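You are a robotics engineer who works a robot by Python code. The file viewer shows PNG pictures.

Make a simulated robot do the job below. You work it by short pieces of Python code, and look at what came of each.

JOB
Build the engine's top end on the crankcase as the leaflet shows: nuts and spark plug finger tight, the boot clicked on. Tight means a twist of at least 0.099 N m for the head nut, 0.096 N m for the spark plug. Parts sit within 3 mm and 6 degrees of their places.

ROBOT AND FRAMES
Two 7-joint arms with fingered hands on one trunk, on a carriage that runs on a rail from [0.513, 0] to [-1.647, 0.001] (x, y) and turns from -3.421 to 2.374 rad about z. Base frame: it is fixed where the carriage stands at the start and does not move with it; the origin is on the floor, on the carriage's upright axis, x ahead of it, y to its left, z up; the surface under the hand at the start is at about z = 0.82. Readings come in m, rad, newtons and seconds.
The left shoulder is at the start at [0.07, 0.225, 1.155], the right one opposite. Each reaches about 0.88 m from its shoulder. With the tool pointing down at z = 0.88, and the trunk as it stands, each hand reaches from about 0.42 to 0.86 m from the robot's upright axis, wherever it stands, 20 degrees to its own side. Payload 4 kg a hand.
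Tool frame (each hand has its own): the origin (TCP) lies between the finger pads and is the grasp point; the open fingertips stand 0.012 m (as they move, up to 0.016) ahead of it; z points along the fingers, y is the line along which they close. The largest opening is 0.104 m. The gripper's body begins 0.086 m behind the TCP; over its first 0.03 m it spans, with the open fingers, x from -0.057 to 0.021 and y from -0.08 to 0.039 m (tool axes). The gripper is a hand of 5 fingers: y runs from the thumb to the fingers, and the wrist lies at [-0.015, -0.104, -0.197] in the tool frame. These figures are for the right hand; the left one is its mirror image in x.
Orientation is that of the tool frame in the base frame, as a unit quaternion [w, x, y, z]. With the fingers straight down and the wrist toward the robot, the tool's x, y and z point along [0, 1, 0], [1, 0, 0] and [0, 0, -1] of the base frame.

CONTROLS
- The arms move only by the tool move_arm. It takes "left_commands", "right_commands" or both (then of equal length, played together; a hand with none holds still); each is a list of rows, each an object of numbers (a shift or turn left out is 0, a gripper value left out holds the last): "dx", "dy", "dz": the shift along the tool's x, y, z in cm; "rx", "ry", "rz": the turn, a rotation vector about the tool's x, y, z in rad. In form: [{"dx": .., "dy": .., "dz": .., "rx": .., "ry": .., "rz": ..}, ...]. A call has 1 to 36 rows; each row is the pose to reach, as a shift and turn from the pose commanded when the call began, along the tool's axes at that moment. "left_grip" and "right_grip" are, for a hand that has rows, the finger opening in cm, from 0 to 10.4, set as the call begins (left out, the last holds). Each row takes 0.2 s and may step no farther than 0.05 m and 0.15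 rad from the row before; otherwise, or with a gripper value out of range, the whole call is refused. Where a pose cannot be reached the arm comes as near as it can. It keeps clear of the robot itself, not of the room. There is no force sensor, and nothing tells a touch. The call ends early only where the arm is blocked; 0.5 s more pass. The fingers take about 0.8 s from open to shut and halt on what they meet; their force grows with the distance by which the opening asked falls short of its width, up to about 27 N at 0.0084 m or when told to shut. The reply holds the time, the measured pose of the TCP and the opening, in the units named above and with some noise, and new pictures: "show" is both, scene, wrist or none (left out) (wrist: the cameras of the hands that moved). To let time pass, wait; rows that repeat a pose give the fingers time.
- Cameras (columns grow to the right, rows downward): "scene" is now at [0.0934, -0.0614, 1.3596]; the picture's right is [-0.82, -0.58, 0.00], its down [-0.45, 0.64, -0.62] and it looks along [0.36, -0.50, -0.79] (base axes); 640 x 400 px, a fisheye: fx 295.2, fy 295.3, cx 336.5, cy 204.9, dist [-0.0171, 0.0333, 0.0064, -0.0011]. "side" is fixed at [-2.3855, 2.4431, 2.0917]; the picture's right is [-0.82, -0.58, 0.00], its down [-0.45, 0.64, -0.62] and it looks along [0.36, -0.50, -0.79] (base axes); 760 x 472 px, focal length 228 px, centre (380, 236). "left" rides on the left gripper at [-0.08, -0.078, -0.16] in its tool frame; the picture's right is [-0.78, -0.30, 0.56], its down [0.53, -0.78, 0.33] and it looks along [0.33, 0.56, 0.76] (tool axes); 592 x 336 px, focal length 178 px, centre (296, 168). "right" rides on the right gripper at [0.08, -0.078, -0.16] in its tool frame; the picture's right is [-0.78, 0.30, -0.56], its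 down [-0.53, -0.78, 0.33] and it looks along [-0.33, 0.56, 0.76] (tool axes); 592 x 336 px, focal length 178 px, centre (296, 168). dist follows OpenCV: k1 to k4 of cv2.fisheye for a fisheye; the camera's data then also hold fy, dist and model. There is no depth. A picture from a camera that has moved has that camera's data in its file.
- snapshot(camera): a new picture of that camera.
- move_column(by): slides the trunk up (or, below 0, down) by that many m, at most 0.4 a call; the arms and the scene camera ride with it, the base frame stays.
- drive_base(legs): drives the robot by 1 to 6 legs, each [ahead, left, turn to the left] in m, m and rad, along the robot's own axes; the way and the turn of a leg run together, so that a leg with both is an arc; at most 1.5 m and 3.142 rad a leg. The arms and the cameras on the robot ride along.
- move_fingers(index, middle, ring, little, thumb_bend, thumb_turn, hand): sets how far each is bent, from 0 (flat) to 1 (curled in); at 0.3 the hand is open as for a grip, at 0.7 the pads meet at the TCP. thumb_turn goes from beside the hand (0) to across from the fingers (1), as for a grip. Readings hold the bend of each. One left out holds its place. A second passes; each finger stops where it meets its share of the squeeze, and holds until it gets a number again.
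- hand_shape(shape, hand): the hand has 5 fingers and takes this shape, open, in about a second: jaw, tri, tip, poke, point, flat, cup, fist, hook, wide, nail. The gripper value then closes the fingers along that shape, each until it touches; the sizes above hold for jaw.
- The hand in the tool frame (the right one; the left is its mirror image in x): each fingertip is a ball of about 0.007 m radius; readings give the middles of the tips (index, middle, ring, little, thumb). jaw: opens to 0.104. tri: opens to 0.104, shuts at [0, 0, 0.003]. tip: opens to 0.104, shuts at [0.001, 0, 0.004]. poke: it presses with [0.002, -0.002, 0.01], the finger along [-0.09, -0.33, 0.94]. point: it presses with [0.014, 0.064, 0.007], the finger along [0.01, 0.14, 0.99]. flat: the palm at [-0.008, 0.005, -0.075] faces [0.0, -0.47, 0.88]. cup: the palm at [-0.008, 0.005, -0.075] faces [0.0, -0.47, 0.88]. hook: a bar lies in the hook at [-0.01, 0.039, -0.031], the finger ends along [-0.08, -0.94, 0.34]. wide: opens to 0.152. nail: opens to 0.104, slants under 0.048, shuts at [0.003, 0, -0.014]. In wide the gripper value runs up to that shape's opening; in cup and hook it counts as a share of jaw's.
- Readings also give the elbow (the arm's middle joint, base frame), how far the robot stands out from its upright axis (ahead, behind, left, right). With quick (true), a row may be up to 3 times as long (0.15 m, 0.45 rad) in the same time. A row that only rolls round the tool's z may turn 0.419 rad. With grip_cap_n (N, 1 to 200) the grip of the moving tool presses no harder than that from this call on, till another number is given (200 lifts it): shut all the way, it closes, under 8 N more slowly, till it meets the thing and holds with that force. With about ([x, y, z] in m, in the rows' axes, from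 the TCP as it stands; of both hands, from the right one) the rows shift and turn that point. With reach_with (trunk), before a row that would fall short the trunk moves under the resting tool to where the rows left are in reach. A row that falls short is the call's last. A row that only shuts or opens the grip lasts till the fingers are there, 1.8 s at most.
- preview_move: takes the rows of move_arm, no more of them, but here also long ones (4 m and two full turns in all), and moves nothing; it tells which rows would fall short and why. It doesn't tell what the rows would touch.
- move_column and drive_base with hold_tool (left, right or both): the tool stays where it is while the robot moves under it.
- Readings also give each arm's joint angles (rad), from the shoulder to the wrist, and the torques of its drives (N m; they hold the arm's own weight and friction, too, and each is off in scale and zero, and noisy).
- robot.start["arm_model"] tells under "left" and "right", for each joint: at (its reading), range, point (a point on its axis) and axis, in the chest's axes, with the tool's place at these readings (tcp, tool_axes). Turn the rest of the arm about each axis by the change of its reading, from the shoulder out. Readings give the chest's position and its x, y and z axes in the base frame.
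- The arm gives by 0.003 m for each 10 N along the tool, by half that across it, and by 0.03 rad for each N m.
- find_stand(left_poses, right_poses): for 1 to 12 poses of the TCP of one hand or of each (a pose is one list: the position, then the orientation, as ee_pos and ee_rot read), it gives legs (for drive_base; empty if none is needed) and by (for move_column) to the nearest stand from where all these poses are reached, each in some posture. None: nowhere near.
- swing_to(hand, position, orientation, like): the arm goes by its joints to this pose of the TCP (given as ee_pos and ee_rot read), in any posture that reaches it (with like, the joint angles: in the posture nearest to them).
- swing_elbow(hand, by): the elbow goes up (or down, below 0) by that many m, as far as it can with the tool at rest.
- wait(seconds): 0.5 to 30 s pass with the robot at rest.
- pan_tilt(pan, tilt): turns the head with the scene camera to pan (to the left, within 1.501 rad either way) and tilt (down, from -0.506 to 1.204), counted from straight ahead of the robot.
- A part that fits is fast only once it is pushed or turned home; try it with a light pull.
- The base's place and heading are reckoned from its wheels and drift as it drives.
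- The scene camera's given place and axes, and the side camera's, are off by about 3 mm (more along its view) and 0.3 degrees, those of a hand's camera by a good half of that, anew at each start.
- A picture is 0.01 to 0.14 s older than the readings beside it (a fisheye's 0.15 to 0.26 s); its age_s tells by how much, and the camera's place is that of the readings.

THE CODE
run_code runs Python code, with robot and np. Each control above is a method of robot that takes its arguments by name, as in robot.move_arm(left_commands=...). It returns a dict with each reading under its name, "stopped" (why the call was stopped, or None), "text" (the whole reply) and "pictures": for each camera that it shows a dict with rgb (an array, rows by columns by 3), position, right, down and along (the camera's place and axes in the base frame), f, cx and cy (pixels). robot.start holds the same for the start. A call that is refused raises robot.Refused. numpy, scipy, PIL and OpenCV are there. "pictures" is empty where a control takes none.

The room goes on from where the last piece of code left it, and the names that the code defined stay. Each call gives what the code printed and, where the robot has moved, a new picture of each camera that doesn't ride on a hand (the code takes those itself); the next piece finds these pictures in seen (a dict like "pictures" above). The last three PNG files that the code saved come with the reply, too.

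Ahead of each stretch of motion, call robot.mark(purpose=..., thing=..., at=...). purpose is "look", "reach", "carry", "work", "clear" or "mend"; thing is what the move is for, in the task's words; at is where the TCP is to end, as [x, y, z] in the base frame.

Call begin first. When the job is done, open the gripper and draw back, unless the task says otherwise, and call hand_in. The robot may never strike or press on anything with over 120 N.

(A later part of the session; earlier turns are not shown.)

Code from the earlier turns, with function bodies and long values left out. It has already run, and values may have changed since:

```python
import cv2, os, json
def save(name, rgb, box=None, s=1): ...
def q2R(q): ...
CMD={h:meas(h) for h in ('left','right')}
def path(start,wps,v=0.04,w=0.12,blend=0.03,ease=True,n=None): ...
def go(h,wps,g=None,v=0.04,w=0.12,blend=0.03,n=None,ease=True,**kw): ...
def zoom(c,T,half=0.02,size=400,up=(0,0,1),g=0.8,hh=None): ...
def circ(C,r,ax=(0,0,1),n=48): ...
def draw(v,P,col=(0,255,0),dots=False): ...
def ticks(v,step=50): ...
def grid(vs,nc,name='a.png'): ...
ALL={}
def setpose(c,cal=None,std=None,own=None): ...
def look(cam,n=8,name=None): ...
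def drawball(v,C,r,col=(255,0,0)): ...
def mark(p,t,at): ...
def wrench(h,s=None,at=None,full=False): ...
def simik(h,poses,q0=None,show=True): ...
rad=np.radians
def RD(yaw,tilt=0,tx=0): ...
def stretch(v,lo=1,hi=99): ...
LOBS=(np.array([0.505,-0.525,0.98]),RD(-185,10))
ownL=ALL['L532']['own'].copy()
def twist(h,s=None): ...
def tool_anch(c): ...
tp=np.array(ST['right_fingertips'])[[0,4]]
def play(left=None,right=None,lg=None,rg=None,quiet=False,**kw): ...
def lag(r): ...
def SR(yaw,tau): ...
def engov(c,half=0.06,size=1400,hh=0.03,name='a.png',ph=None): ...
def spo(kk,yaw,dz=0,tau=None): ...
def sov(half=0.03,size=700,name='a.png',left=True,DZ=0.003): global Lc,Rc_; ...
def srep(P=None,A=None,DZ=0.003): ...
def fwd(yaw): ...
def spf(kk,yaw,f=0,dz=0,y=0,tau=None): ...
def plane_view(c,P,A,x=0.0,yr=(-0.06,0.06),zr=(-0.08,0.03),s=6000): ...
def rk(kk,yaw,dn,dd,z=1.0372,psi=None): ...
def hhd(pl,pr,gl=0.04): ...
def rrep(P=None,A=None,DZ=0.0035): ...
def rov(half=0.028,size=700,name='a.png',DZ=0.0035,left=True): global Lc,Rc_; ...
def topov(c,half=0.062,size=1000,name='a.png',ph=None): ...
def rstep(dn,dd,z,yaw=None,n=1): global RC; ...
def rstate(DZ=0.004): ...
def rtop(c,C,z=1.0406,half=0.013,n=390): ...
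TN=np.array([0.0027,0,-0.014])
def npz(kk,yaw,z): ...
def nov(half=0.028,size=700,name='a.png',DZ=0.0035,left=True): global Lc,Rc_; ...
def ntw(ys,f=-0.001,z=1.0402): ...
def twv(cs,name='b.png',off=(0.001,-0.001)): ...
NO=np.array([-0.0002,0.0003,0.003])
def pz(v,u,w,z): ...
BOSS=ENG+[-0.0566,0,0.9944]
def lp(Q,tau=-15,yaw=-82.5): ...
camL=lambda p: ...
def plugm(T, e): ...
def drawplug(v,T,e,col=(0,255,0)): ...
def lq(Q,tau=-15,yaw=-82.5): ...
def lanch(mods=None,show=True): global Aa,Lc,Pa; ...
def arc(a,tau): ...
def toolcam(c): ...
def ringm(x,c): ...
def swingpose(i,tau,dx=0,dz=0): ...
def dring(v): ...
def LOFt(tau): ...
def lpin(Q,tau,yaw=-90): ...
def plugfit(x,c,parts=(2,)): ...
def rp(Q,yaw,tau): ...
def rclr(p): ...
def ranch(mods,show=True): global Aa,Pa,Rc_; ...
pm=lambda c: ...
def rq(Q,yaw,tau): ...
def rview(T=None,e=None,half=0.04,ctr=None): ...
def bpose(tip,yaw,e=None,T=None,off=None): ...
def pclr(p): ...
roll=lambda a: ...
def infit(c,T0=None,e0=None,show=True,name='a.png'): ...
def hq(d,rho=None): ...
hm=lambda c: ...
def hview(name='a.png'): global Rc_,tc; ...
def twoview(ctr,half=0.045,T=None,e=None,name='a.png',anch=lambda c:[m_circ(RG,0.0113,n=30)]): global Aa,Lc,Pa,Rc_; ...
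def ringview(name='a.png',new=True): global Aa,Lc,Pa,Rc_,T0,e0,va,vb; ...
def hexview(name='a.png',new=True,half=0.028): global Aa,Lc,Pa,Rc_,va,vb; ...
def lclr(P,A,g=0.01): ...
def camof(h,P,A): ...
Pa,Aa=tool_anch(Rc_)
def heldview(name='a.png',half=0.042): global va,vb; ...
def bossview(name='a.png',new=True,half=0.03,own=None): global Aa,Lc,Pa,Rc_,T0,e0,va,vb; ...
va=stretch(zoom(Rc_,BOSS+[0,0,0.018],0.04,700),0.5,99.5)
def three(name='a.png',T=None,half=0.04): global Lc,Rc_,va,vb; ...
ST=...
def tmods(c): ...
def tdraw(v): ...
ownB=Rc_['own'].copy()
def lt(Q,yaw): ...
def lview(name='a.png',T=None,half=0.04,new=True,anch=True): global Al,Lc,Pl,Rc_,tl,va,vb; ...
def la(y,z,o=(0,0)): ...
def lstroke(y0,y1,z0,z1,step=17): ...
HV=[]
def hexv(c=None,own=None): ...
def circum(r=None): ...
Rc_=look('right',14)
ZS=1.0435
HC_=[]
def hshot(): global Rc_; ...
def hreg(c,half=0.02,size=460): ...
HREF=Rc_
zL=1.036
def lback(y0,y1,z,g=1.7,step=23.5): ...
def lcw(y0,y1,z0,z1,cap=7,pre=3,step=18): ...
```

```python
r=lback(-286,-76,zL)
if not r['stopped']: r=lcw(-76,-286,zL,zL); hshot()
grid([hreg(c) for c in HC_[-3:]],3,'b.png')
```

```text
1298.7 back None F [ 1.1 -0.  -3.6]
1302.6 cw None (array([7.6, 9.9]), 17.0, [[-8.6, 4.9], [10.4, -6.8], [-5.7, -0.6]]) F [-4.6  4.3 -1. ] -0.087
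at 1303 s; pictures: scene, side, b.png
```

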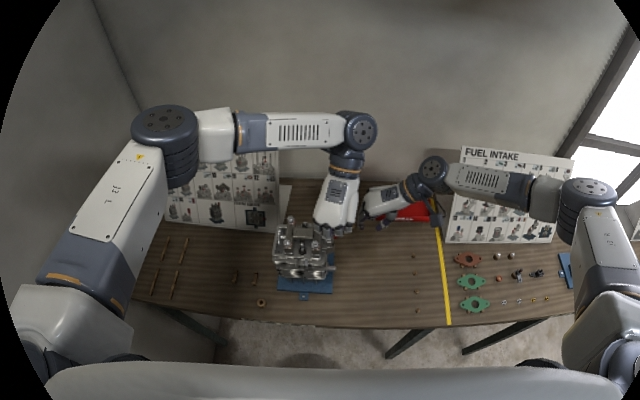

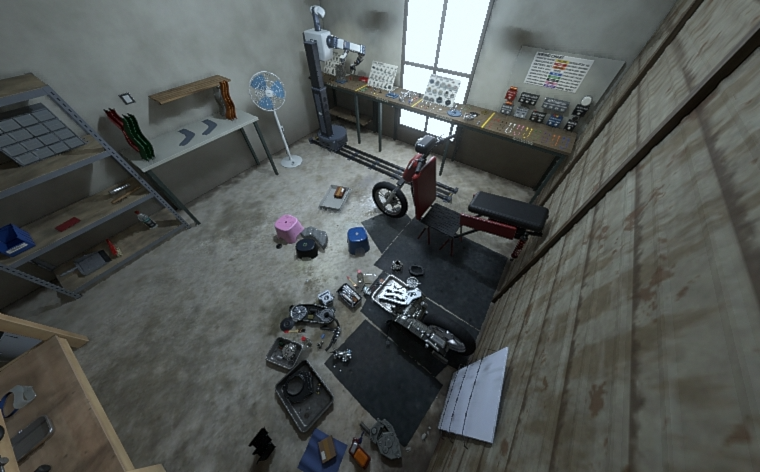

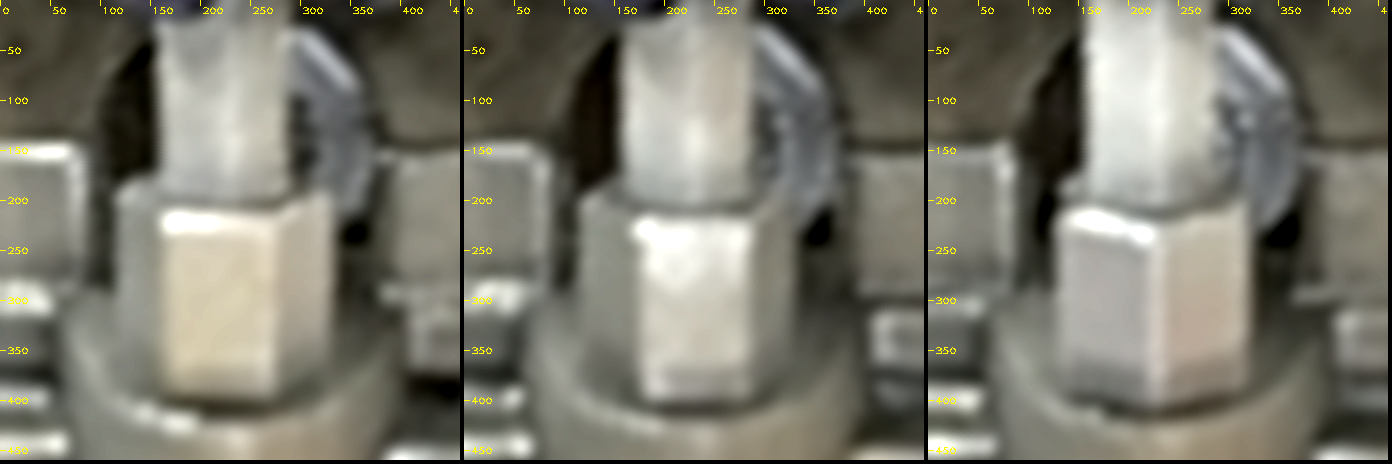

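```python
lview(); print(ST['left_fingertips'])
```

```text
1302.6 F [-4.6  4.3 -1. ] pinch rel ENG [ -54.    -6.3 1036. ] [[-8.6, 4.9, 4.2], [10.4, -6.8, -1.3], [-5.7, -0.6, 2.1]]
[[-0.0086, 0.0049, 0.0042], [0.0104, -0.0068, -0.0013], [0.0248, -0.005, -0.0646], [0.0375, -0.0062, -0.07], [-0.0057, -0.0006, 0.0021]]
at 1303 s; pictures: a.png
```

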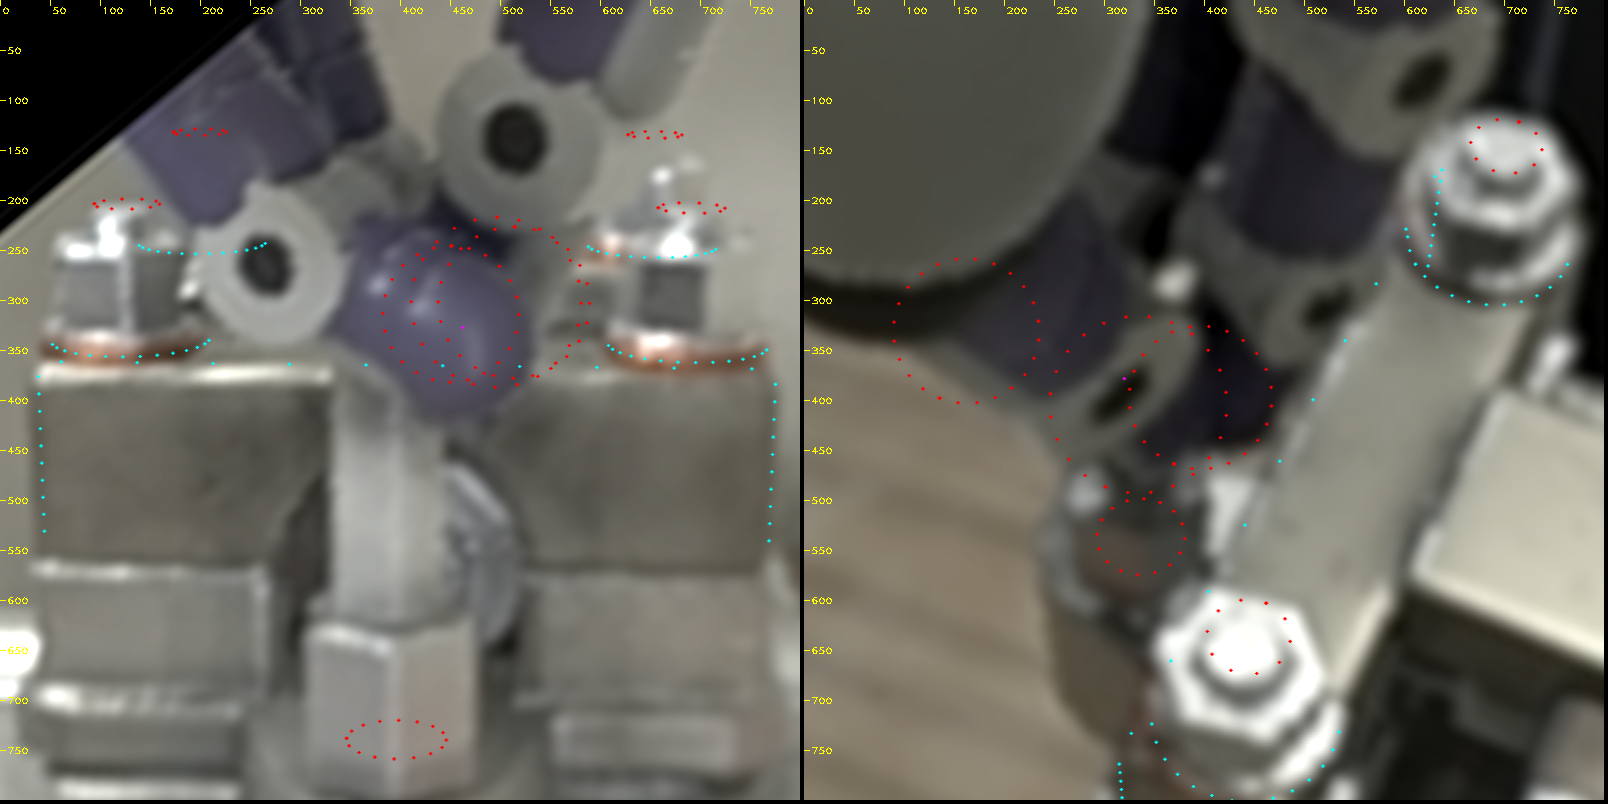

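```python
mark('clear','spark plug',LOBS[0])
r=play(left=[la(-286,zL+0.001),la(-286,zL+0.003),la(-286,zL+0.012)],lg=2.0,grip_cap_n=7,quiet=True); print(wrench('left').round(1),np.round(np.array(r['left_fingertips'])[[0,1,4]]*1000,1).tolist())
pL=path(CMD['left'],[(np.array([0.315,-0.452,1.085]),RD(-275)),(np.array([0.42,-0.48,1.095]),RD(-230)),(np.array([0.495,-0.515,1.05]),RD(-198,6)),LOBS],v=0.035,w=0.135,blend=0.025)
print(len(pL),[round(float(lclr(*p)[0]),3) for p in pL]); o=simik('left',pL,show=False); print(o[-1].round(2))
r=play(left=pL); hshot()
print(TN,NO)
vs=[hreg(c) for c in HC_[-3:]]
nn=[n for n,p in ALL.items() if p.get('cam')=='right' and p['st'].get('right_hand shape',p['st'].get('right_shape'))=='nail']; print(nn[:3],nn[-3:],[k_ for k_ in ST if 'shape' in k_])
grid(vs,3,'b.png')
```

```text
[0.3 0.3 0.4] [[-8.8, 16.7, 4.4], [7.7, 17.1, 4.0], [0.5, -19.4, 2.9]]
15 [0.018, 0.026, 0.03, 0.037, 0.034, 0.033, 0.038, 0.042, 0.045, 0.05, 0.056, 0.057, 0.05, 0.037, 0.037]
[ 1.24  0.84 -1.71  1.28  2.39 -1.02 -1.69  0.75 -0.28  1.29]
t 1308.1 stopped: None
  left [ 0.503 -0.524  0.976] err [-1.9  0.9 -3.7] [ 0.3 -0.1 -0.1] gap 0.0216 F [0.3 0.2 0.4] q [1.23, 0.84, -1.71, 1.28, 2.39, -1.01, -1.69]
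[ 0.003  0.    -0.014] [-0.     0.     0.003]
Traceback (most recent call last):
  File "code693", line 8, in <module>
    nn=[n for n,p in ALL.items() if p.get('cam')=='right' and p['st'].get('right_hand shape',p['st'].get('right_shape'))=='nail']; print(nn[:3],nn[-3:],[k_ for k_ in ST if 'shape' in k_])
                                                              ~^^^^^^
KeyError: 'st'
at 1308 s; pictures: scene, side
```

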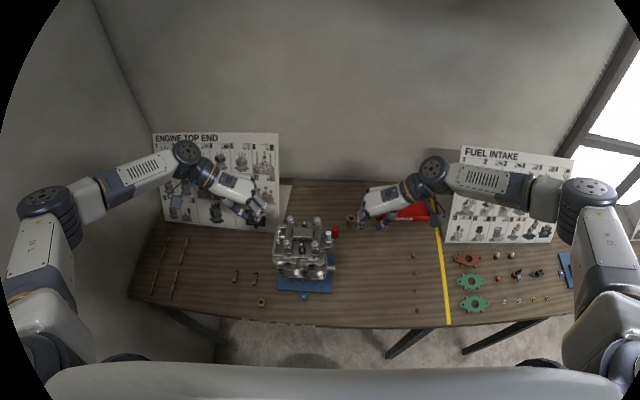

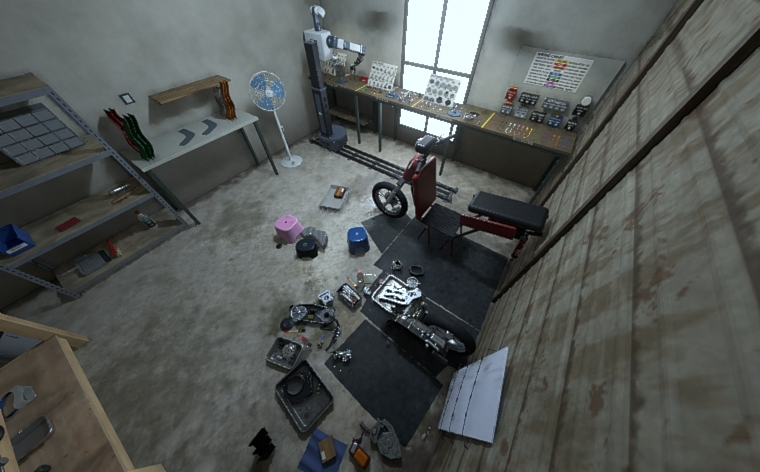

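```python
print([k_ for k_ in ST if 'shape' in k_])
key=[k_ for k_ in ST if 'shape' in k_ and 'right' in k_][0]
nn=[n for n,p in ALL.items() if 'st' in p and p['st'].get(key)=='nail']
for n in nn[::2]:
    s=ALL[n]['st']; A=q2R(s['right_ee_rot']); print(n,round(s['t']),(np.array(s['right_fingertips'])[[0,1,4]]*1000).round(1).tolist(),round(np.degrees(np.arctan2(A[1,1],A[0,1]))),s['right_ee_pos'][2])
v=stretch(zoom(Rc_,BOSS+[0,0,0.024],0.036,920),0.5,99.5); ticks(v,50); tdraw(v); drawplug(v,BOSS-[0,0,0.0124],np.array([0,0,-1.]))
grid(vs,3,'b.png'); save('a.png',v['rgb'])
```

```text
8]] -90 0.8223
R527 501 [[3.7, 8.5, -14.1], [-8.1, -3.8, -49.1], [1.9, -18.3, -14.4]] -90 0.815
R529 504 [[2.9, 9.5, -13.0], [-8.6, -3.9, -50.5], [1.9, -18.3, -14.4]] -85 0.9528
S531 507 [[2.9, 9.5, -13.0], [-8.6, -3.9, -50.5], [1.9, -18.3, -14.4]] -85 1.0405
R533 507 [[2.9, 9.5, -13.0], [-8.6, -3.9, -50.5], [1.9, -18.3, -14.4]] -85 1.0405
S535 508 [[2.9, 9.5, -13.0], [-8.6, -3.9, -50.5], [1.9, -18.3, -14.4]] -85 1.0333
R537 508 [[2.9, 9.5, -13.0], [-8.6, -3.9, -50.5], [1.9, -18.3, -14.4]] -85 1.0333
S539 509 [[4.3, 5.8, -13.2], [-8.4, -3.9, -48.3], [2.5, -15.4, -14.5]] -85 1.0267
R541 509 [[4.3, 5.8, -13.2], [-8.4, -3.9, -48.3], [2.5, -15.4, -14.5]] -85 1.0267
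S543 510 [[3.8, 4.9, -13.3], [-7.6, -4.2, -51.0], [1.7, -16.6, -13.3]] -85 1.0257
R545 510 [[3.8, 4.9, -13.3], [-7.6, -4.2, -51.0], [1.7, -16.6, -13.3]] -85 1.0257
S547 511 [[3.2, 16.0, -14.1], [-9.1, -3.9, -47.8], [1.7, -16.6, -13.3]] -85 1.0296
R549 511 [[3.2, 16.0, -14.1], [-9.1, -3.9, -47.8], [1.7, -16.6, -13.3]] -85 1.0296
S551 513 [[3.2, 16.0, -14.1], [-9.1, -3.9, -47.8], [3.5, -15.5, -16.3]] -85 1.0366
R553 513 [[3.2, 16.0, -14.1], [-9.1, -3.9, -47.8], [3.5, -15.5, -16.3]] -85 1.0366
S555 514 [[3.2, 16.0, -14.1], [-9.1, -3.9, -47.8], [3.3, -17.0, -15.6]] -85 1.0395
R557 514 [[3.2, 16.0, -14.1], [-9.1, -3.9, -47.8], [3.3, -17.0, -15.6]] -85 1.0395
S559 515 [[3.2, 16.0, -14.1], [-9.1, -3.9, -47.8], [3.3, -17.0, -15.6]] -85 1.0394
R561 515 [[3.2, 16.0, -14.1], [-9.1, -3.9, -47.8], [3.3, -17.0, -15.6]] -85 1.0394
L563 519 [[1.8, 19.5, -14.6], [-9.1, -3.9, -47.8], [1.8, -21.4, -15.3]] -90 0.8222
R565 521 [[3.6, 8.1, -13.7], [-8.4, -4.7, -47.8], [1.6, -20.0, -15.8]] -90 0.8322
R567 524 [[2.4, 18.5, -13.3], [-9.6, -3.9, -46.7], [1.6, -20.0, -15.8]] -90 0.817
R569 528 [[4.0, 10.2, -13.0], [-8.6, -3.8, -50.0], [1.5, -16.3, -14.9]] -85 1.0305
R571 530 [[3.0, 10.1, -14.3], [-9.4, -4.4, -48.8], [1.5, -16.3, -14.9]] -90 0.8287
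R573 532 [[1.7, 19.7, -14.0], [-9.0, -3.6, -48.6], [2.5, -19.7, -14.9]] -90 0.8142
R575 536 [[3.5, 9.3, -14.1], [-8.4, -3.7, -49.5], [1.2, -18.7, -15.3]] -85 1.0332
S577 538 [[3.5, 9.3, -14.1], [-8.4, -3.7, -49.5], [1.2, -18.7, -15.3]] -85 1.0359
L579 538 [[3.5, 9.3, -14.1], [-8.4, -3.7, -49.5], [1.2, -18.7, -15.3]] -85 1.0359
S581 538 [[3.5, 9.3, -14.1], [-8.4, -3.7, -49.5], [1.2, -18.7, -15.3]] -85 1.0326
L583 538 [[3.5, 9.3, -14.1], [-8.4, -3.7, -49.5], [1.2, -18.7, -15.3]] -85 1.0326
S585 540 [[2.2, 20.3, -13.5], [-7.9, -4.4, -46.9], [2.1, -21.8, -15.0]] -85 1.0314
L587 540 [[2.2, 20.3, -13.5], [-7.9, -4.4, -46.9], [2.1, -21.8, -15.0]] -85 1.0314
R589 543 [[2.2, 20.3, -13.5], [-7.9, -4.4, -46.9], [2.3, -20.7, -14.9]] -126 0.8217
R591 546 [[2.4, 12.1, -12.7], [-8.2, -3.8, -49.3], [2.8, -15.3, -15.0]] -126 0.8306
R593 546 [[2.4, 12.1, -12.7], [-8.2, -3.8, -49.3], [3.3, -15.3, -15.3]] -126 0.8232
R595 549 [[2.3, 19.3, -13.9], [-7.5, -3.9, -48.4], [1.6, -19.6, -15.0]] -126 0.8149
R597 553 [[3.3, 11.5, -12.7], [-7.1, -2.9, -48.8], [3.4, -17.9, -15.1]] -85 1.0344
S599 555 [[3.3, 11.5, -12.7], [-7.1, -2.9, -48.8], [3.4, -17.9, -15.1]] -85 1.0346
L601 555 [[3.3, 11.5, -12.7], [-7.1, -2.9, -48.8], [3.4, -17.9, -15.1]] -85 1.0346
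S603 556 [[3.3, 11.5, -12.7], [-7.1, -2.9, -48.8], [3.4, -17.9, -15.1]] -85 1.0308
L605 556 [[3.3, 11.5, -12.7], [-7.1, -2.9, -48.8], [3.4, -17.9, -15.1]] -85 1.0308
S607 556 [[3.3, 11.5, -12.7], [-7.1, -2.9, -48.8], [3.4, -17.9, -15.1]] -85 1.0315
L609 556 [[3.3, 11.5, -12.7], [-7.1, -2.9, -48.8], [3.4, -17.9, -15.1]] -85 1.0315
S611 556 [[3.3, 11.5, -12.7], [-7.1, -2.9, -48.8], [3.4, -17.9, -15.1]] -85 1.0315
L613 556 [[3.3, 11.5, -12.7], [-7.1, -2.9, -48.8], [3.4, -17.9, -15.1]] -85 1.0315
S615 557 [[3.3, 11.5, -12.7], [-7.1, -2.9, -48.8], [3.4, -17.9, -15.1]] -85 1.0303
L617 557 [[3.3, 11.5, -12.7], [-7.1, -2.9, -48.8], [3.4, -17.9, -15.1]] -85 1.0303
S619 558 [[2.0, 20.0, -14.2], [-7.9, -2.6, -47.1], [2.0, -21.5, -14.6]] -85 1.0299
L621 558 [[2.0, 20.0, -14.2], [-7.9, -2.6, -47.1], [2.0, -21.5, -14.6]] -85 1.0299
S623 558 [[2.0, 20.0, -14.2], [-7.9, -2.6, -47.1], [2.0, -21.5, -14.6]] -85 1.0299
R647 580 [[1.8, 22.7, -13.9], [-9.3, -2.9, -47.1], [1.2, -25.3, -15.2]] -90 0.8205
R649 580 [[1.8, 22.7, -13.9], [-9.3, -2.9, -47.1], [1.2, -25.3, -15.2]] -90 0.8205
R651 583 [[3.2, 11.1, -13.2], [-8.7, -2.9, -47.8], [3.3, -16.8, -14.6]] -90 0.833
R653 585 [[3.1, 20.3, -14.4], [-8.9, -4.1, -46.3], [2.1, -20.0, -15.0]] -90 0.8134
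R655 589 [[2.5, 10.8, -13.4], [-8.6, -3.8, -49.4], [1.9, -17.6, -14.6]] -85 1.0457
S657 591 [[2.5, 10.8, -13.4], [-8.6, -3.8, -49.4], [1.9, -17.6, -14.6]] -85 1.0343
L659 591 [[2.5, 10.8, -13.4], [-8.6, -3.8, -49.4], [1.9, -17.6, -14.6]] -85 1.0343
S661 592 [[2.5, 10.8, -13.4], [-8.6, -3.8, -49.4], [1.9, -17.6, -14.6]] -85 1.0308
L663 592 [[2.5, 10.8, -13.4], [-8.6, -3.8, -49.4], [1.9, -17.6, -14.6]] -85 1.0308
S665 592 [[2.5, 10.8, -13.4], [-8.6, -3.8, -49.4], [1.9, -17.6, -14.6]] -85 1.0299
L667 592 [[2.5, 10.8, -13.4], [-8.6, -3.8, -49.4], [1.9, -17.6, -14.6]] -85 1.0299
S669 593 [[2.3, 21.2, -12.5], [-9.4, -3.5, -47.4], [3.0, -21.1, -15.3]] -85 1.03
L671 593 [[2.3, 21.2, -12.5], [-9.4, -3.5, -47.4], [3.0, -21.1, -15.3]] -85 1.03
R1051 1081 [[2.7, 22.1, -14.0], [-8.5, -4.4, -47.4], [2.4, -23.1, -14.6]] 69 1.0436
R1053 1084 [[4.0, 9.6, -13.0], [-8.9, -4.7, -52.2], [1.9, -12.6, -14.7]] 68 1.0281
R1055 1084 [[4.0, 9.6, -13.0], [-8.9, -4.7, -52.2], [1.9, -12.6, -14.7]] 68 1.0281
R1057 1086 [[2.4, 11.1, -13.5], [-9.8, -2.0, -59.2], [-0.2, -13.4, -15.2]] 49 1.0292
L1059 1086 [[2.4, 11.1, -13.5], [-9.8, -2.0, -59.2], [-0.2, -13.4, -15.2]] 49 1.0292
R1061 1088 [[2.9, 9.7, -13.5], [-9.8, -2.0, -59.2], [0.8, -12.9, -15.4]] 41 1.0292
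L1063 1088 [[2.9, 9.7, -13.5], [-9.8, -2.0, -59.2], [0.8, -12.9, -15.4]] 41 1.0292
R1065 1089 [[3.8, 10.9, -12.9], [-9.8, -2.0, -59.2], [0.0, -12.7, -14.5]] 29 1.0292
R1067 1094 [[2.6, 19.4, -14.2], [-9.2, -3.9, -47.6], [1.7, -20.7, -15.6]] 159 1.0444
R1069 1096 [[2.6, 19.4, -14.2], [-9.2, -3.9, -47.6], [1.7, -20.7, -15.6]] 158 1.0275
L1071 1097 [[3.6, 9.5, -13.0], [-7.7, -3.6, -53.7], [3.0, -14.4, -14.8]] 158 1.0286
R1073 1101 [[4.2, 9.9, -12.9], [-7.1, -2.8, -58.1], [-0.7, -13.4, -15.1]] 121 1.0286
L1075 1101 [[4.2, 9.9, -12.9], [-7.1, -2.8, -58.1], [-0.7, -13.4, -15.1]] 121 1.0286
L1077 1104 [[2.1, 18.5, -12.3], [-8.8, -3.7, -46.7], [2.3, -18.7, -15.5]] 156 1.0464
R1079 1107 [[3.7, 9.6, -13.8], [-7.2, -4.3, -54.9], [3.1, -13.3, -14.7]] 155 1.0291
R1081 1109 [[3.7, 9.6, -13.8], [-8.2, -2.8, -58.7], [1.9, -13.1, -14.5]] 118 1.0283
R1083 1110 [[3.8, 10.9, -13.3], [-8.2, -2.8, -58.7], [1.7, -12.8, -15.6]] 101 1.0294
R1085 1111 [[3.8, 10.9, -13.3], [-8.2, -2.8, -58.7], [0.3, -13.3, -15.2]] 86 1.0294
L1087 1111 [[3.8, 10.9, -13.3], [-8.2, -2.8, -58.7], [0.3, -13.3, -15.2]] 86 1.0294
L1089 1114 [[2.5, 19.3, -13.5], [-7.4, -3.9, -47.7], [1.7, -19.9, -15.4]] 103 1.0438
R1091 1117 [[3.2, 10.3, -11.9], [-7.5, -4.2, -53.6], [1.7, -13.0, -14.5]] 101 1.0279
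R1093 1120 [[4.2, 10.4, -12.0], [-7.3, -1.9, -59.3], [0.8, -12.8, -15.0]] 47 1.0273
L1095 1120 [[4.2, 10.4, -12.0], [-7.3, -1.9, -59.3], [0.8, -12.8, -15.0]] 47 1.0273
R1097 1121 [[4.2, 10.4, -12.0], [-7.3, -1.9, -59.3], [0.2, -13.3, -15.5]] 31 1.0275
R1099 1122 [[3.0, 11.4, -11.5], [-7.3, -1.9, -59.3], [-1.8, -13.7, -14.7]] 19 1.0286
L1101 1122 [[3.0, 11.4, -11.5], [-7.3, -1.9, -59.3], [-1.8, -13.7, -14.7]] 19 1.0286
S1103 1122 [[3.0, 11.4, -11.5], [-7.3, -1.9, -59.3], [-1.8, -13.7, -14.7]] 19 1.0286
L1105 1127 [[2.4, 19.3, -13.6], [-9.2, -3.8, -46.5], [1.6, -18.3, -15.3]] 5 0.9426
L1107 1129 [[2.4, 19.3, -13.6], [-9.2, -3.8, -46.5], [1.6, -18.3, -15.3]] 5 0.9428
L1109 1131 [[2.4, 19.3, -13.6], [-9.2, -3.8, -46.5], [1.6, -18.3, -15.3]] 5 0.9426
L1111 1132 [[2.4, 19.3, -13.6], [-9.2, -3.8, -46.5], [1.6, -18.3, -15.3]] 5 0.9426
L1113 1135 [[2.4, 19.3, -13.6], [-9.2, -3.8, -46.5], [1.6, -18.3, -15.3]] 5 0.9426
L1115 1139 [[2.4, 19.3, -13.6], [-9.2, -3.8, -46.5], [1.6, -18.3, -15.3]] 5 0.9427
L1117 1139 [[2.4, 19.3, -13.6], [-9.2, -3.8, -46.5], [1.6, -18.3, -15.3]] 5 0.9427
at 1308 s; pictures: b.png, a.png
```

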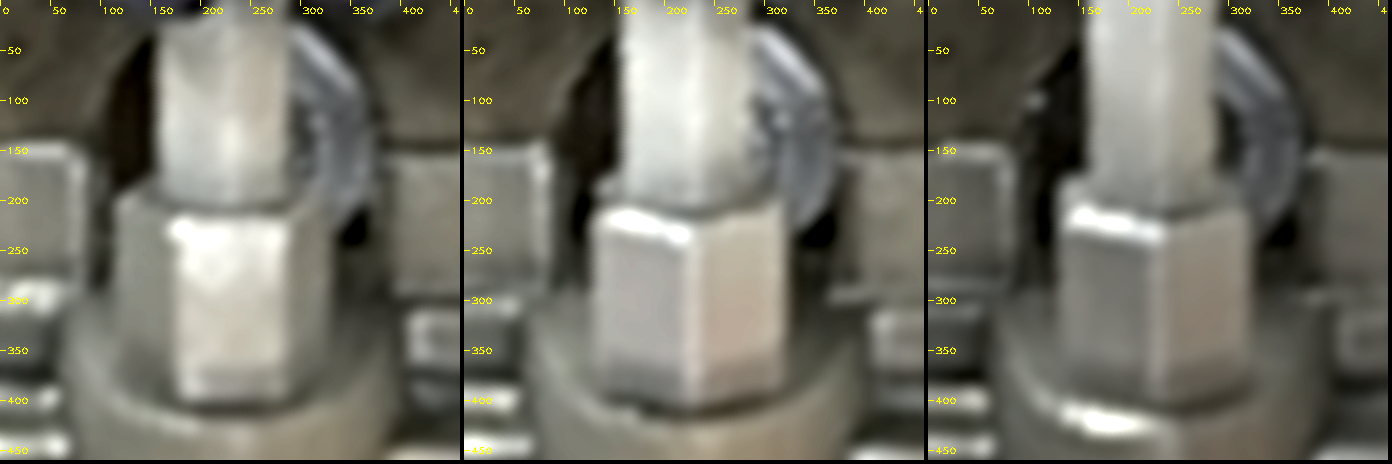

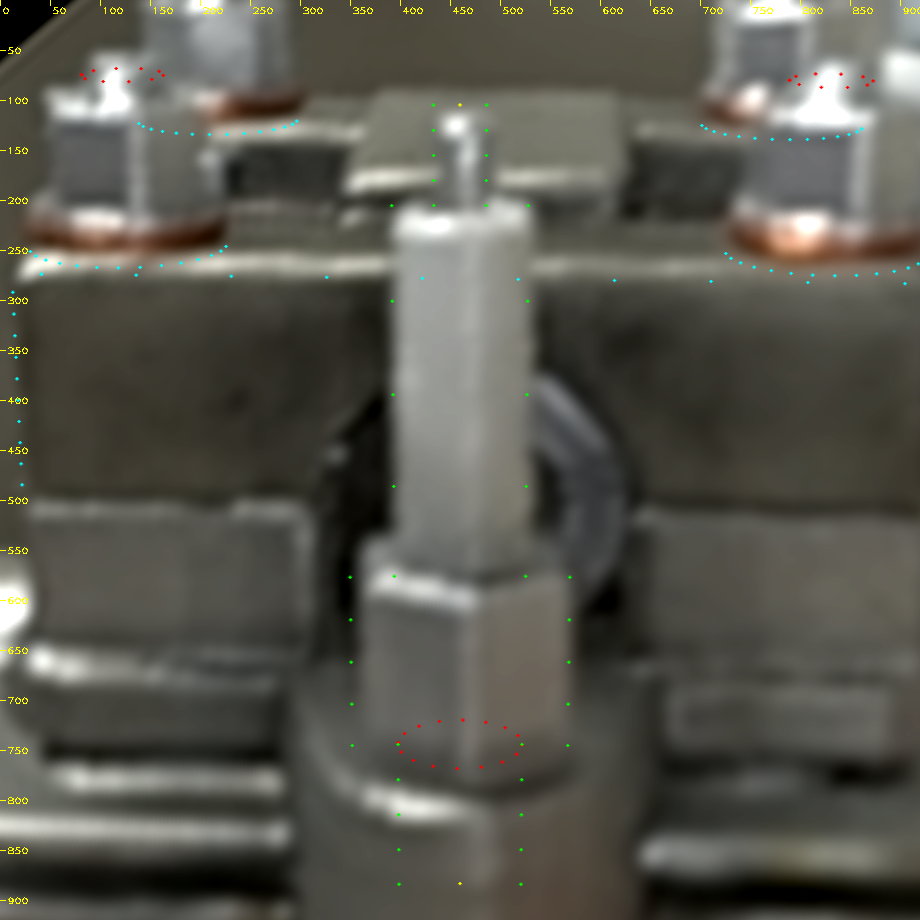

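```python
ROB=np.array([-0.0019,0.0007,0.0006]); TNp=np.array([0.003,-0.0007,-0.0138]); QH=np.r_[BOSS[:2],1.0035]
def nh(yaw,back=0,dz=0,tau=-45):
    A=SR(yaw,tau); b=np.array([np.cos(rad(yaw+90)),np.sin(rad(yaw+90)),0]); return QH+b*back+[0,0,dz]-A@TNp+ROB,A
pR=path(CMD['right'],[(np.array([0.225,-0.485,0.985]),SR(55,-25)),nh(88,0.04,0.006),nh(93,0.017,0.001)],v=0.025,w=0.13,blend=0.02)
o=simik('right',pR,show=False); print(len(pR),o[-1].round(2),[round(float(rclr(p)[0]),3) for p in pR])
mark('reach','spark plug',nh(93)[0])
ST=robot.hand_shape(shape='nail',hand='right')
r=play(right=pR,rg=2.7)
def nview(name='a.png',new=True,half=0.026,prev=None):
    global Rc_,va,Pa,Aa,tp
    if new: Rc_=look('right',16); NV.append(Rc_)
    Pa,Aa=tool_anch(Rc_); tp=Pa+np.array(ST['right_fingertips'])[[0,4]]@Aa.T
    va=stretch(zoom(Rc_,BOSS+[0,0,0.008],half,800),0.5,99.5); ticks(va,50); draw(va,circ(BOSS,0.0115,np.array([0,0,1.]),24),(0,255,255),True); drawplug(va,BOSS-[0,0,0.0124],np.array([0,0,-1.]))
    for p_ in tp: drawball(va,p_,0.007)
    draw(va,np.array([Pa+Aa@TNp]),(255,0,255),True)
    save(name,va['rgb']); w=wrench('right',full=True,at=TNp)
    print(ST['t'],'yaw',round(float(np.degrees(np.arctan2(Aa[1,1],Aa[0,1]))),1),'camaz',round(float(np.degrees(np.arctan2(*(Rc_['position']-BOSS)[[1,0]]))%360),1),'pinch',((Pa+Aa@TNp-QH)*1000).round(1),'F',wrench('right',at=TNp).round(1),'W',w.round(2),(np.array(ST['right_fingertips'])[[0,4]]*1000).round(1).tolist())
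NV=[]; nview()
```

```text
15 [ 1.17  0.44 -1.63  1.32  2.28 -1.32 -2.8  -0.07 -0.37  1.25] [0.065, 0.062, 0.061, 0.06, 0.06, 0.06, 0.06, 0.06, 0.058, 0.053, 0.046, 0.038, 0.031, 0.016, 0.004]
t 1312.6 stopped: None
  right [ 0.295 -0.449  0.999] err [ 1.8 -0.2  1.5] [-0.1  0.1  0.6] gap 0.0274 F [-0.3 -0.2 -0.3] q [1.17, 0.43, -1.63, 1.31, 2.27, -1.32, -2.8]
1312.6 yaw 93.3 camaz 207.1 pinch [-11.8   0.4   3.9] F [-0.3 -0.2 -0.4] W [-2.58  3.86  1.3  -0.79 -0.18 -0.76] [[1.9, 20.8, -14.1], [1.8, -22.7, -15.0]]
at 1313 s; pictures: scene, side, a.png
```

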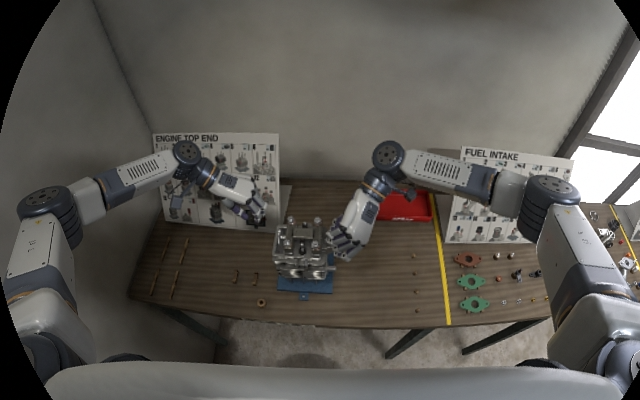

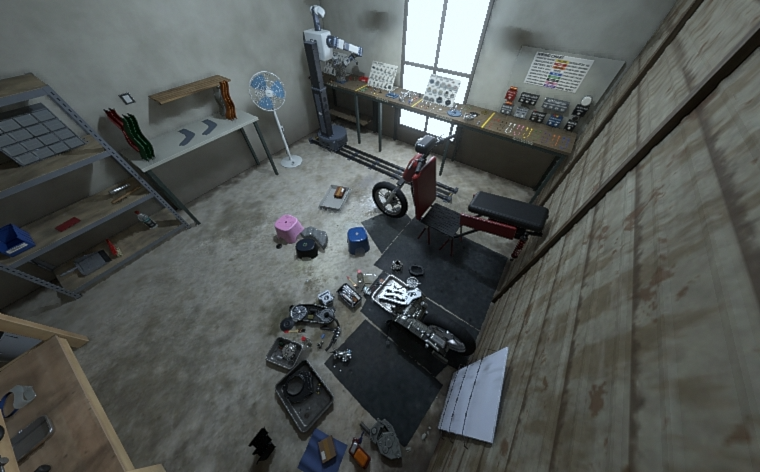

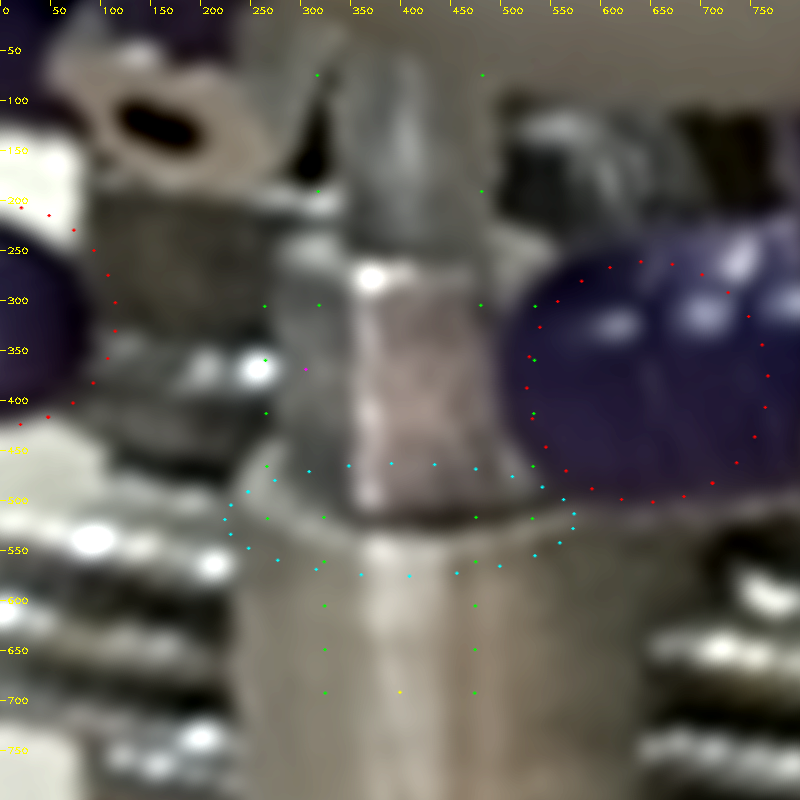

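```python
ROB=ROB+[-0.0012,-0.0012,-0.0010]
r=go('right',[nh(96)],v=0.006,n=4,quiet=True); nview()
```

```text
1314.0 yaw 96.1 camaz 209.9 pinch [-7.7  1.8  2.1] F [12.8 -2.6 -2.5] W [12.2   0.86 -0.45 -0.65  0.25 -0.75] [[1.9, 20.8, -14.1], [1.8, -22.7, -15.0]]
at 1314 s; pictures: scene, side, a.png
```

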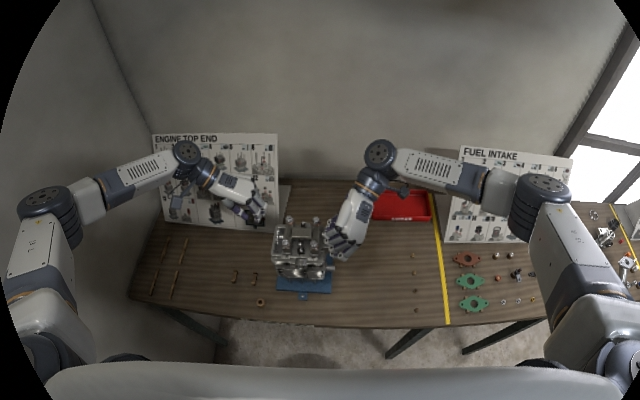

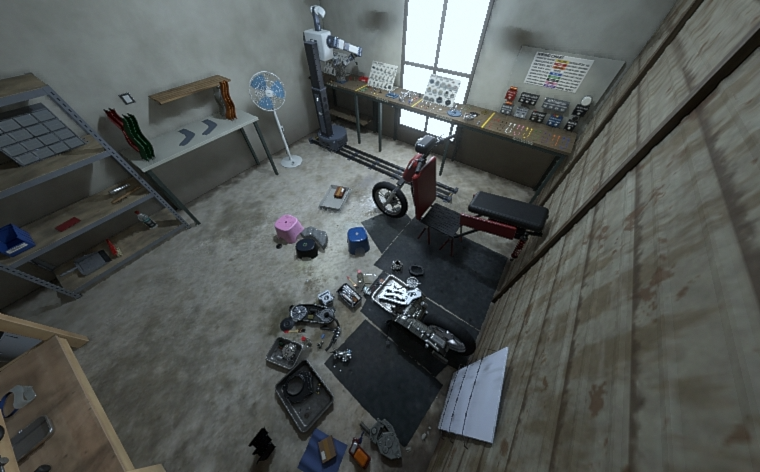

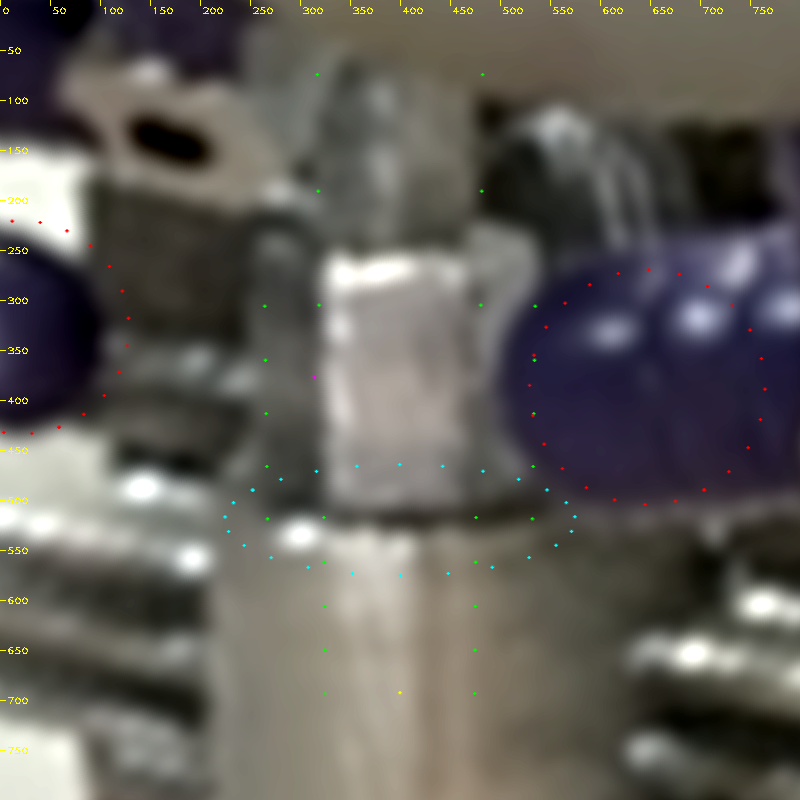

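```python
Lc=look('left',14); Lc['own']=ownL.copy(); setpose(Lc); Sc=look('scene',14)
va=stretch(zoom(Rc_,BOSS+[0,0,0.02],0.06,700),0.5,99.5); vb=stretch(zoom(Lc,BOSS+[0.0,0,0.045],0.05,700),0.5,99.5); vc=stretch(zoom(Sc,BOSS+[0.0,0,0.03],0.07,700,up=(0,-1,0)),0.5,99.5)
tt=Pa+np.array(ST['right_fingertips'])@Aa.T
for v in (va,vb,vc):
    ticks(v,50); drawplug(v,BOSS-[0,0,0.014],np.array([0,0,-1.]))
    for p_ in tt: drawball(v,p_,0.007)
grid([va,vb,vc],3,'a.png'); print(((tt-BOSS)*1000).round(1),ST['right_fingertips'])
```

```text
[[ -9.5  23.2  12. ]
 [-22.3  -2.4  42.9]
 [-17.7  -5.1  61.4]
 [-13.9  -5.6  73. ]
 [ -5.4 -20.1  13. ]] [[0.0019, 0.0208, -0.0141], [-0.0088, -0.0035, -0.0468], [-0.0249, -0.0069, -0.0568], [-0.0358, -0.0079, -0.0624], [0.0018, -0.0227, -0.015]]
at 1314 s; pictures: none, as the robot has not moved
```

```python
grid([va,vb,vc],3,'c.png')
```

```text
at 1314 s; pictures: none, as the robot has not moved
```

```python
grid([va,vb,vc],2,'a.png')
```

```text
at 1314 s; pictures: a.png
```

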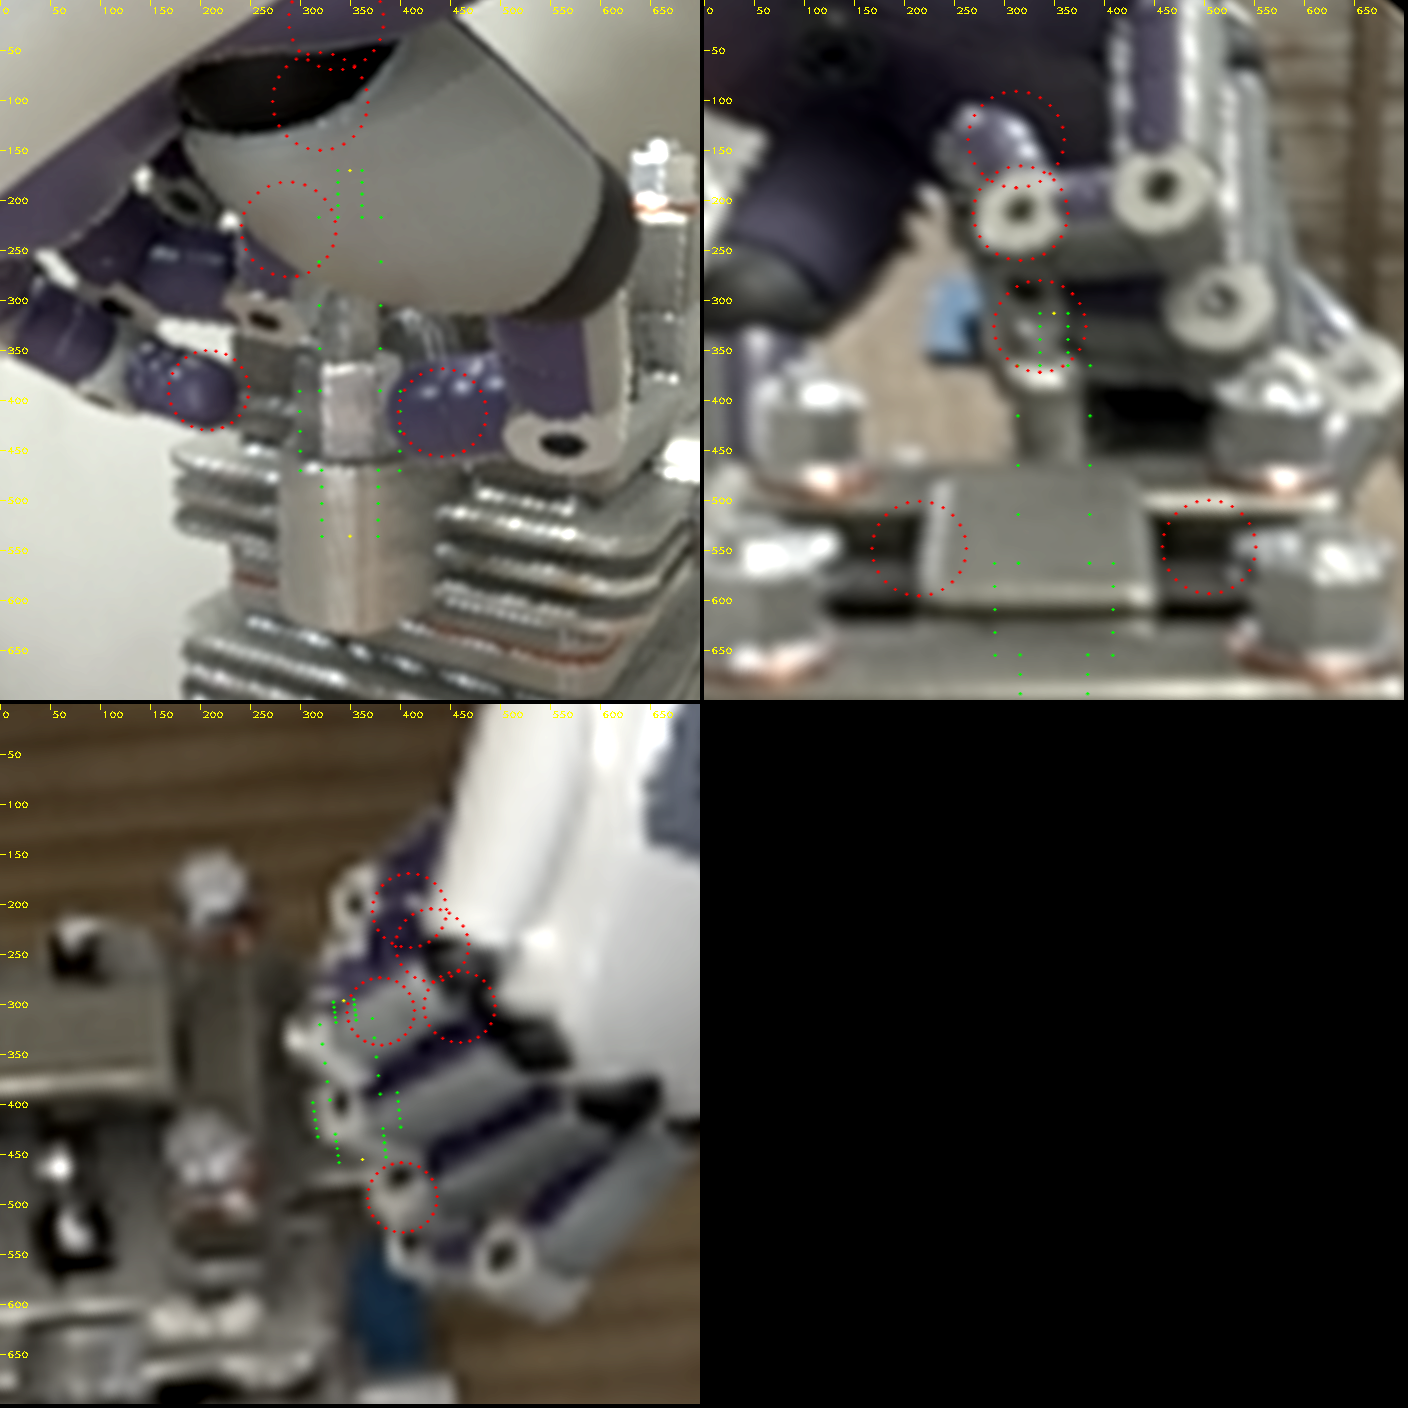

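```python
TTp=np.array([0.0005,-0.0007,0.0037])
def th(yaw,back=0,dz=0,tau=-45):
    A=SR(yaw,tau); b=np.array([np.cos(rad(yaw+90)),np.sin(rad(yaw+90)),0]); return QH+b*back+[0,0,dz]-A@TTp+ROB,A
mark('mend','spark plug',th(96)[0])
r=go('right',[nh(96,0.02,0.004),th(96,0.012,0.002)],v=0.01,blend=0.004,quiet=True); print(wrench('right').round(1))
ST=robot.hand_shape(shape='tip',hand='right')
r=play(right=[th(96,0.012,0.002)]*2+[th(96,0.009,0.0015),th(96,0.004,0.0008),th(96,0.001,0.0003),th(96)],rg=2.3,grip_cap_n=27,quiet=True)
PINCH=TTp
def nview(name='a.png',new=True,half=0.026):
    global Rc_,va,Pa,Aa,tp
    if new: Rc_=look('right',16); NV.append(Rc_)
    Pa,Aa=tool_anch(Rc_); tp=Pa+np.array(ST['right_fingertips'])[[0,4]]@Aa.T
    va=stretch(zoom(Rc_,BOSS+[0,0,0.008],half,800),0.5,99.5); ticks(va,50); draw(va,circ(BOSS,0.0115,np.array([0,0,1.]),24),(0,255,255),True); drawplug(va,BOSS-[0,0,0.0124],np.array([0,0,-1.]))
    for p_ in tp: drawball(va,p_,0.007)
    draw(va,np.array([Pa+Aa@PINCH]),(255,0,255),True)
    if name: save(name,va['rgb'])
    w=wrench('right',full=True,at=PINCH)
    print(ST['t'],'yaw',round(float(np.degrees(np.arctan2(Aa[1,1],Aa[0,1]))),1),'camaz',round(float(np.degrees(np.arctan2(*(Rc_['position']-BOSS)[[1,0]]))%360),1),'pinch',((Pa+Aa@PINCH-QH)*1000).round(1),'F',wrench('right',at=PINCH).round(1),(np.array(ST['right_fingertips'])[[0,4]]*1000).round(1).tolist(),np.round(ST['right_joint torques'],2))
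nview()
```

```text
[-0.6 -0.5 -0. ]
1319.5 yaw 96.1 camaz 210.6 pinch [ 2.5 -1.  -0.4] F [ 0.1  0.1 -0.5] [[0.1, 17.9, 3.7], [-0.8, -20.2, 3.6]] [16.26  0.62  7.15  2.9   0.94 -0.21  0.19]
at 1319 s; pictures: scene, side, a.png
```

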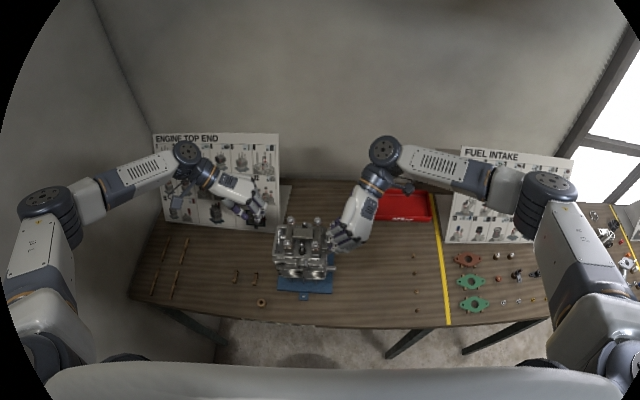

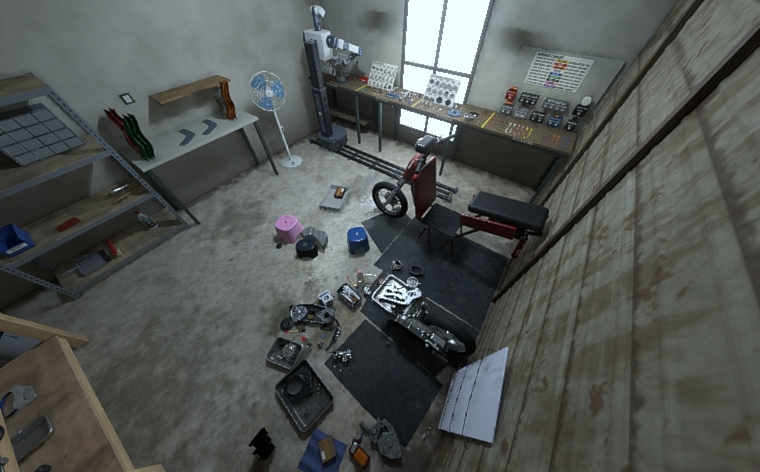

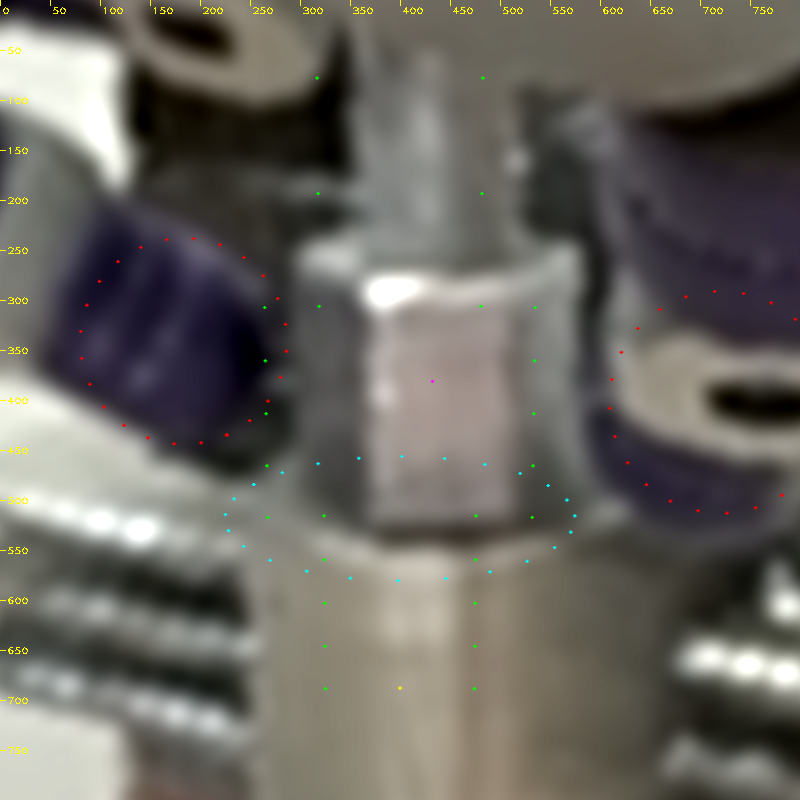

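```python
ROB=ROB+[0.0007,-0.0003,0.0015]
mark('work','spark plug',th(60)[0])
r=play(right=[th(96)],quiet=True)
r=play(right=[th(96)]*3,rg=0,grip_cap_n=27,quiet=True); nview()
```

```text
1321.6 yaw 96.0 camaz 210.5 pinch [ 2.5 -1.1  1.3] F [-1.1  1.   0.1] [[0.7, 12.0, 4.3], [0.4, -12.3, 3.4]] [16.43  1.12  6.79  3.53  0.94 -0.51  0.23]
at 1322 s; pictures: scene, side, a.png
```

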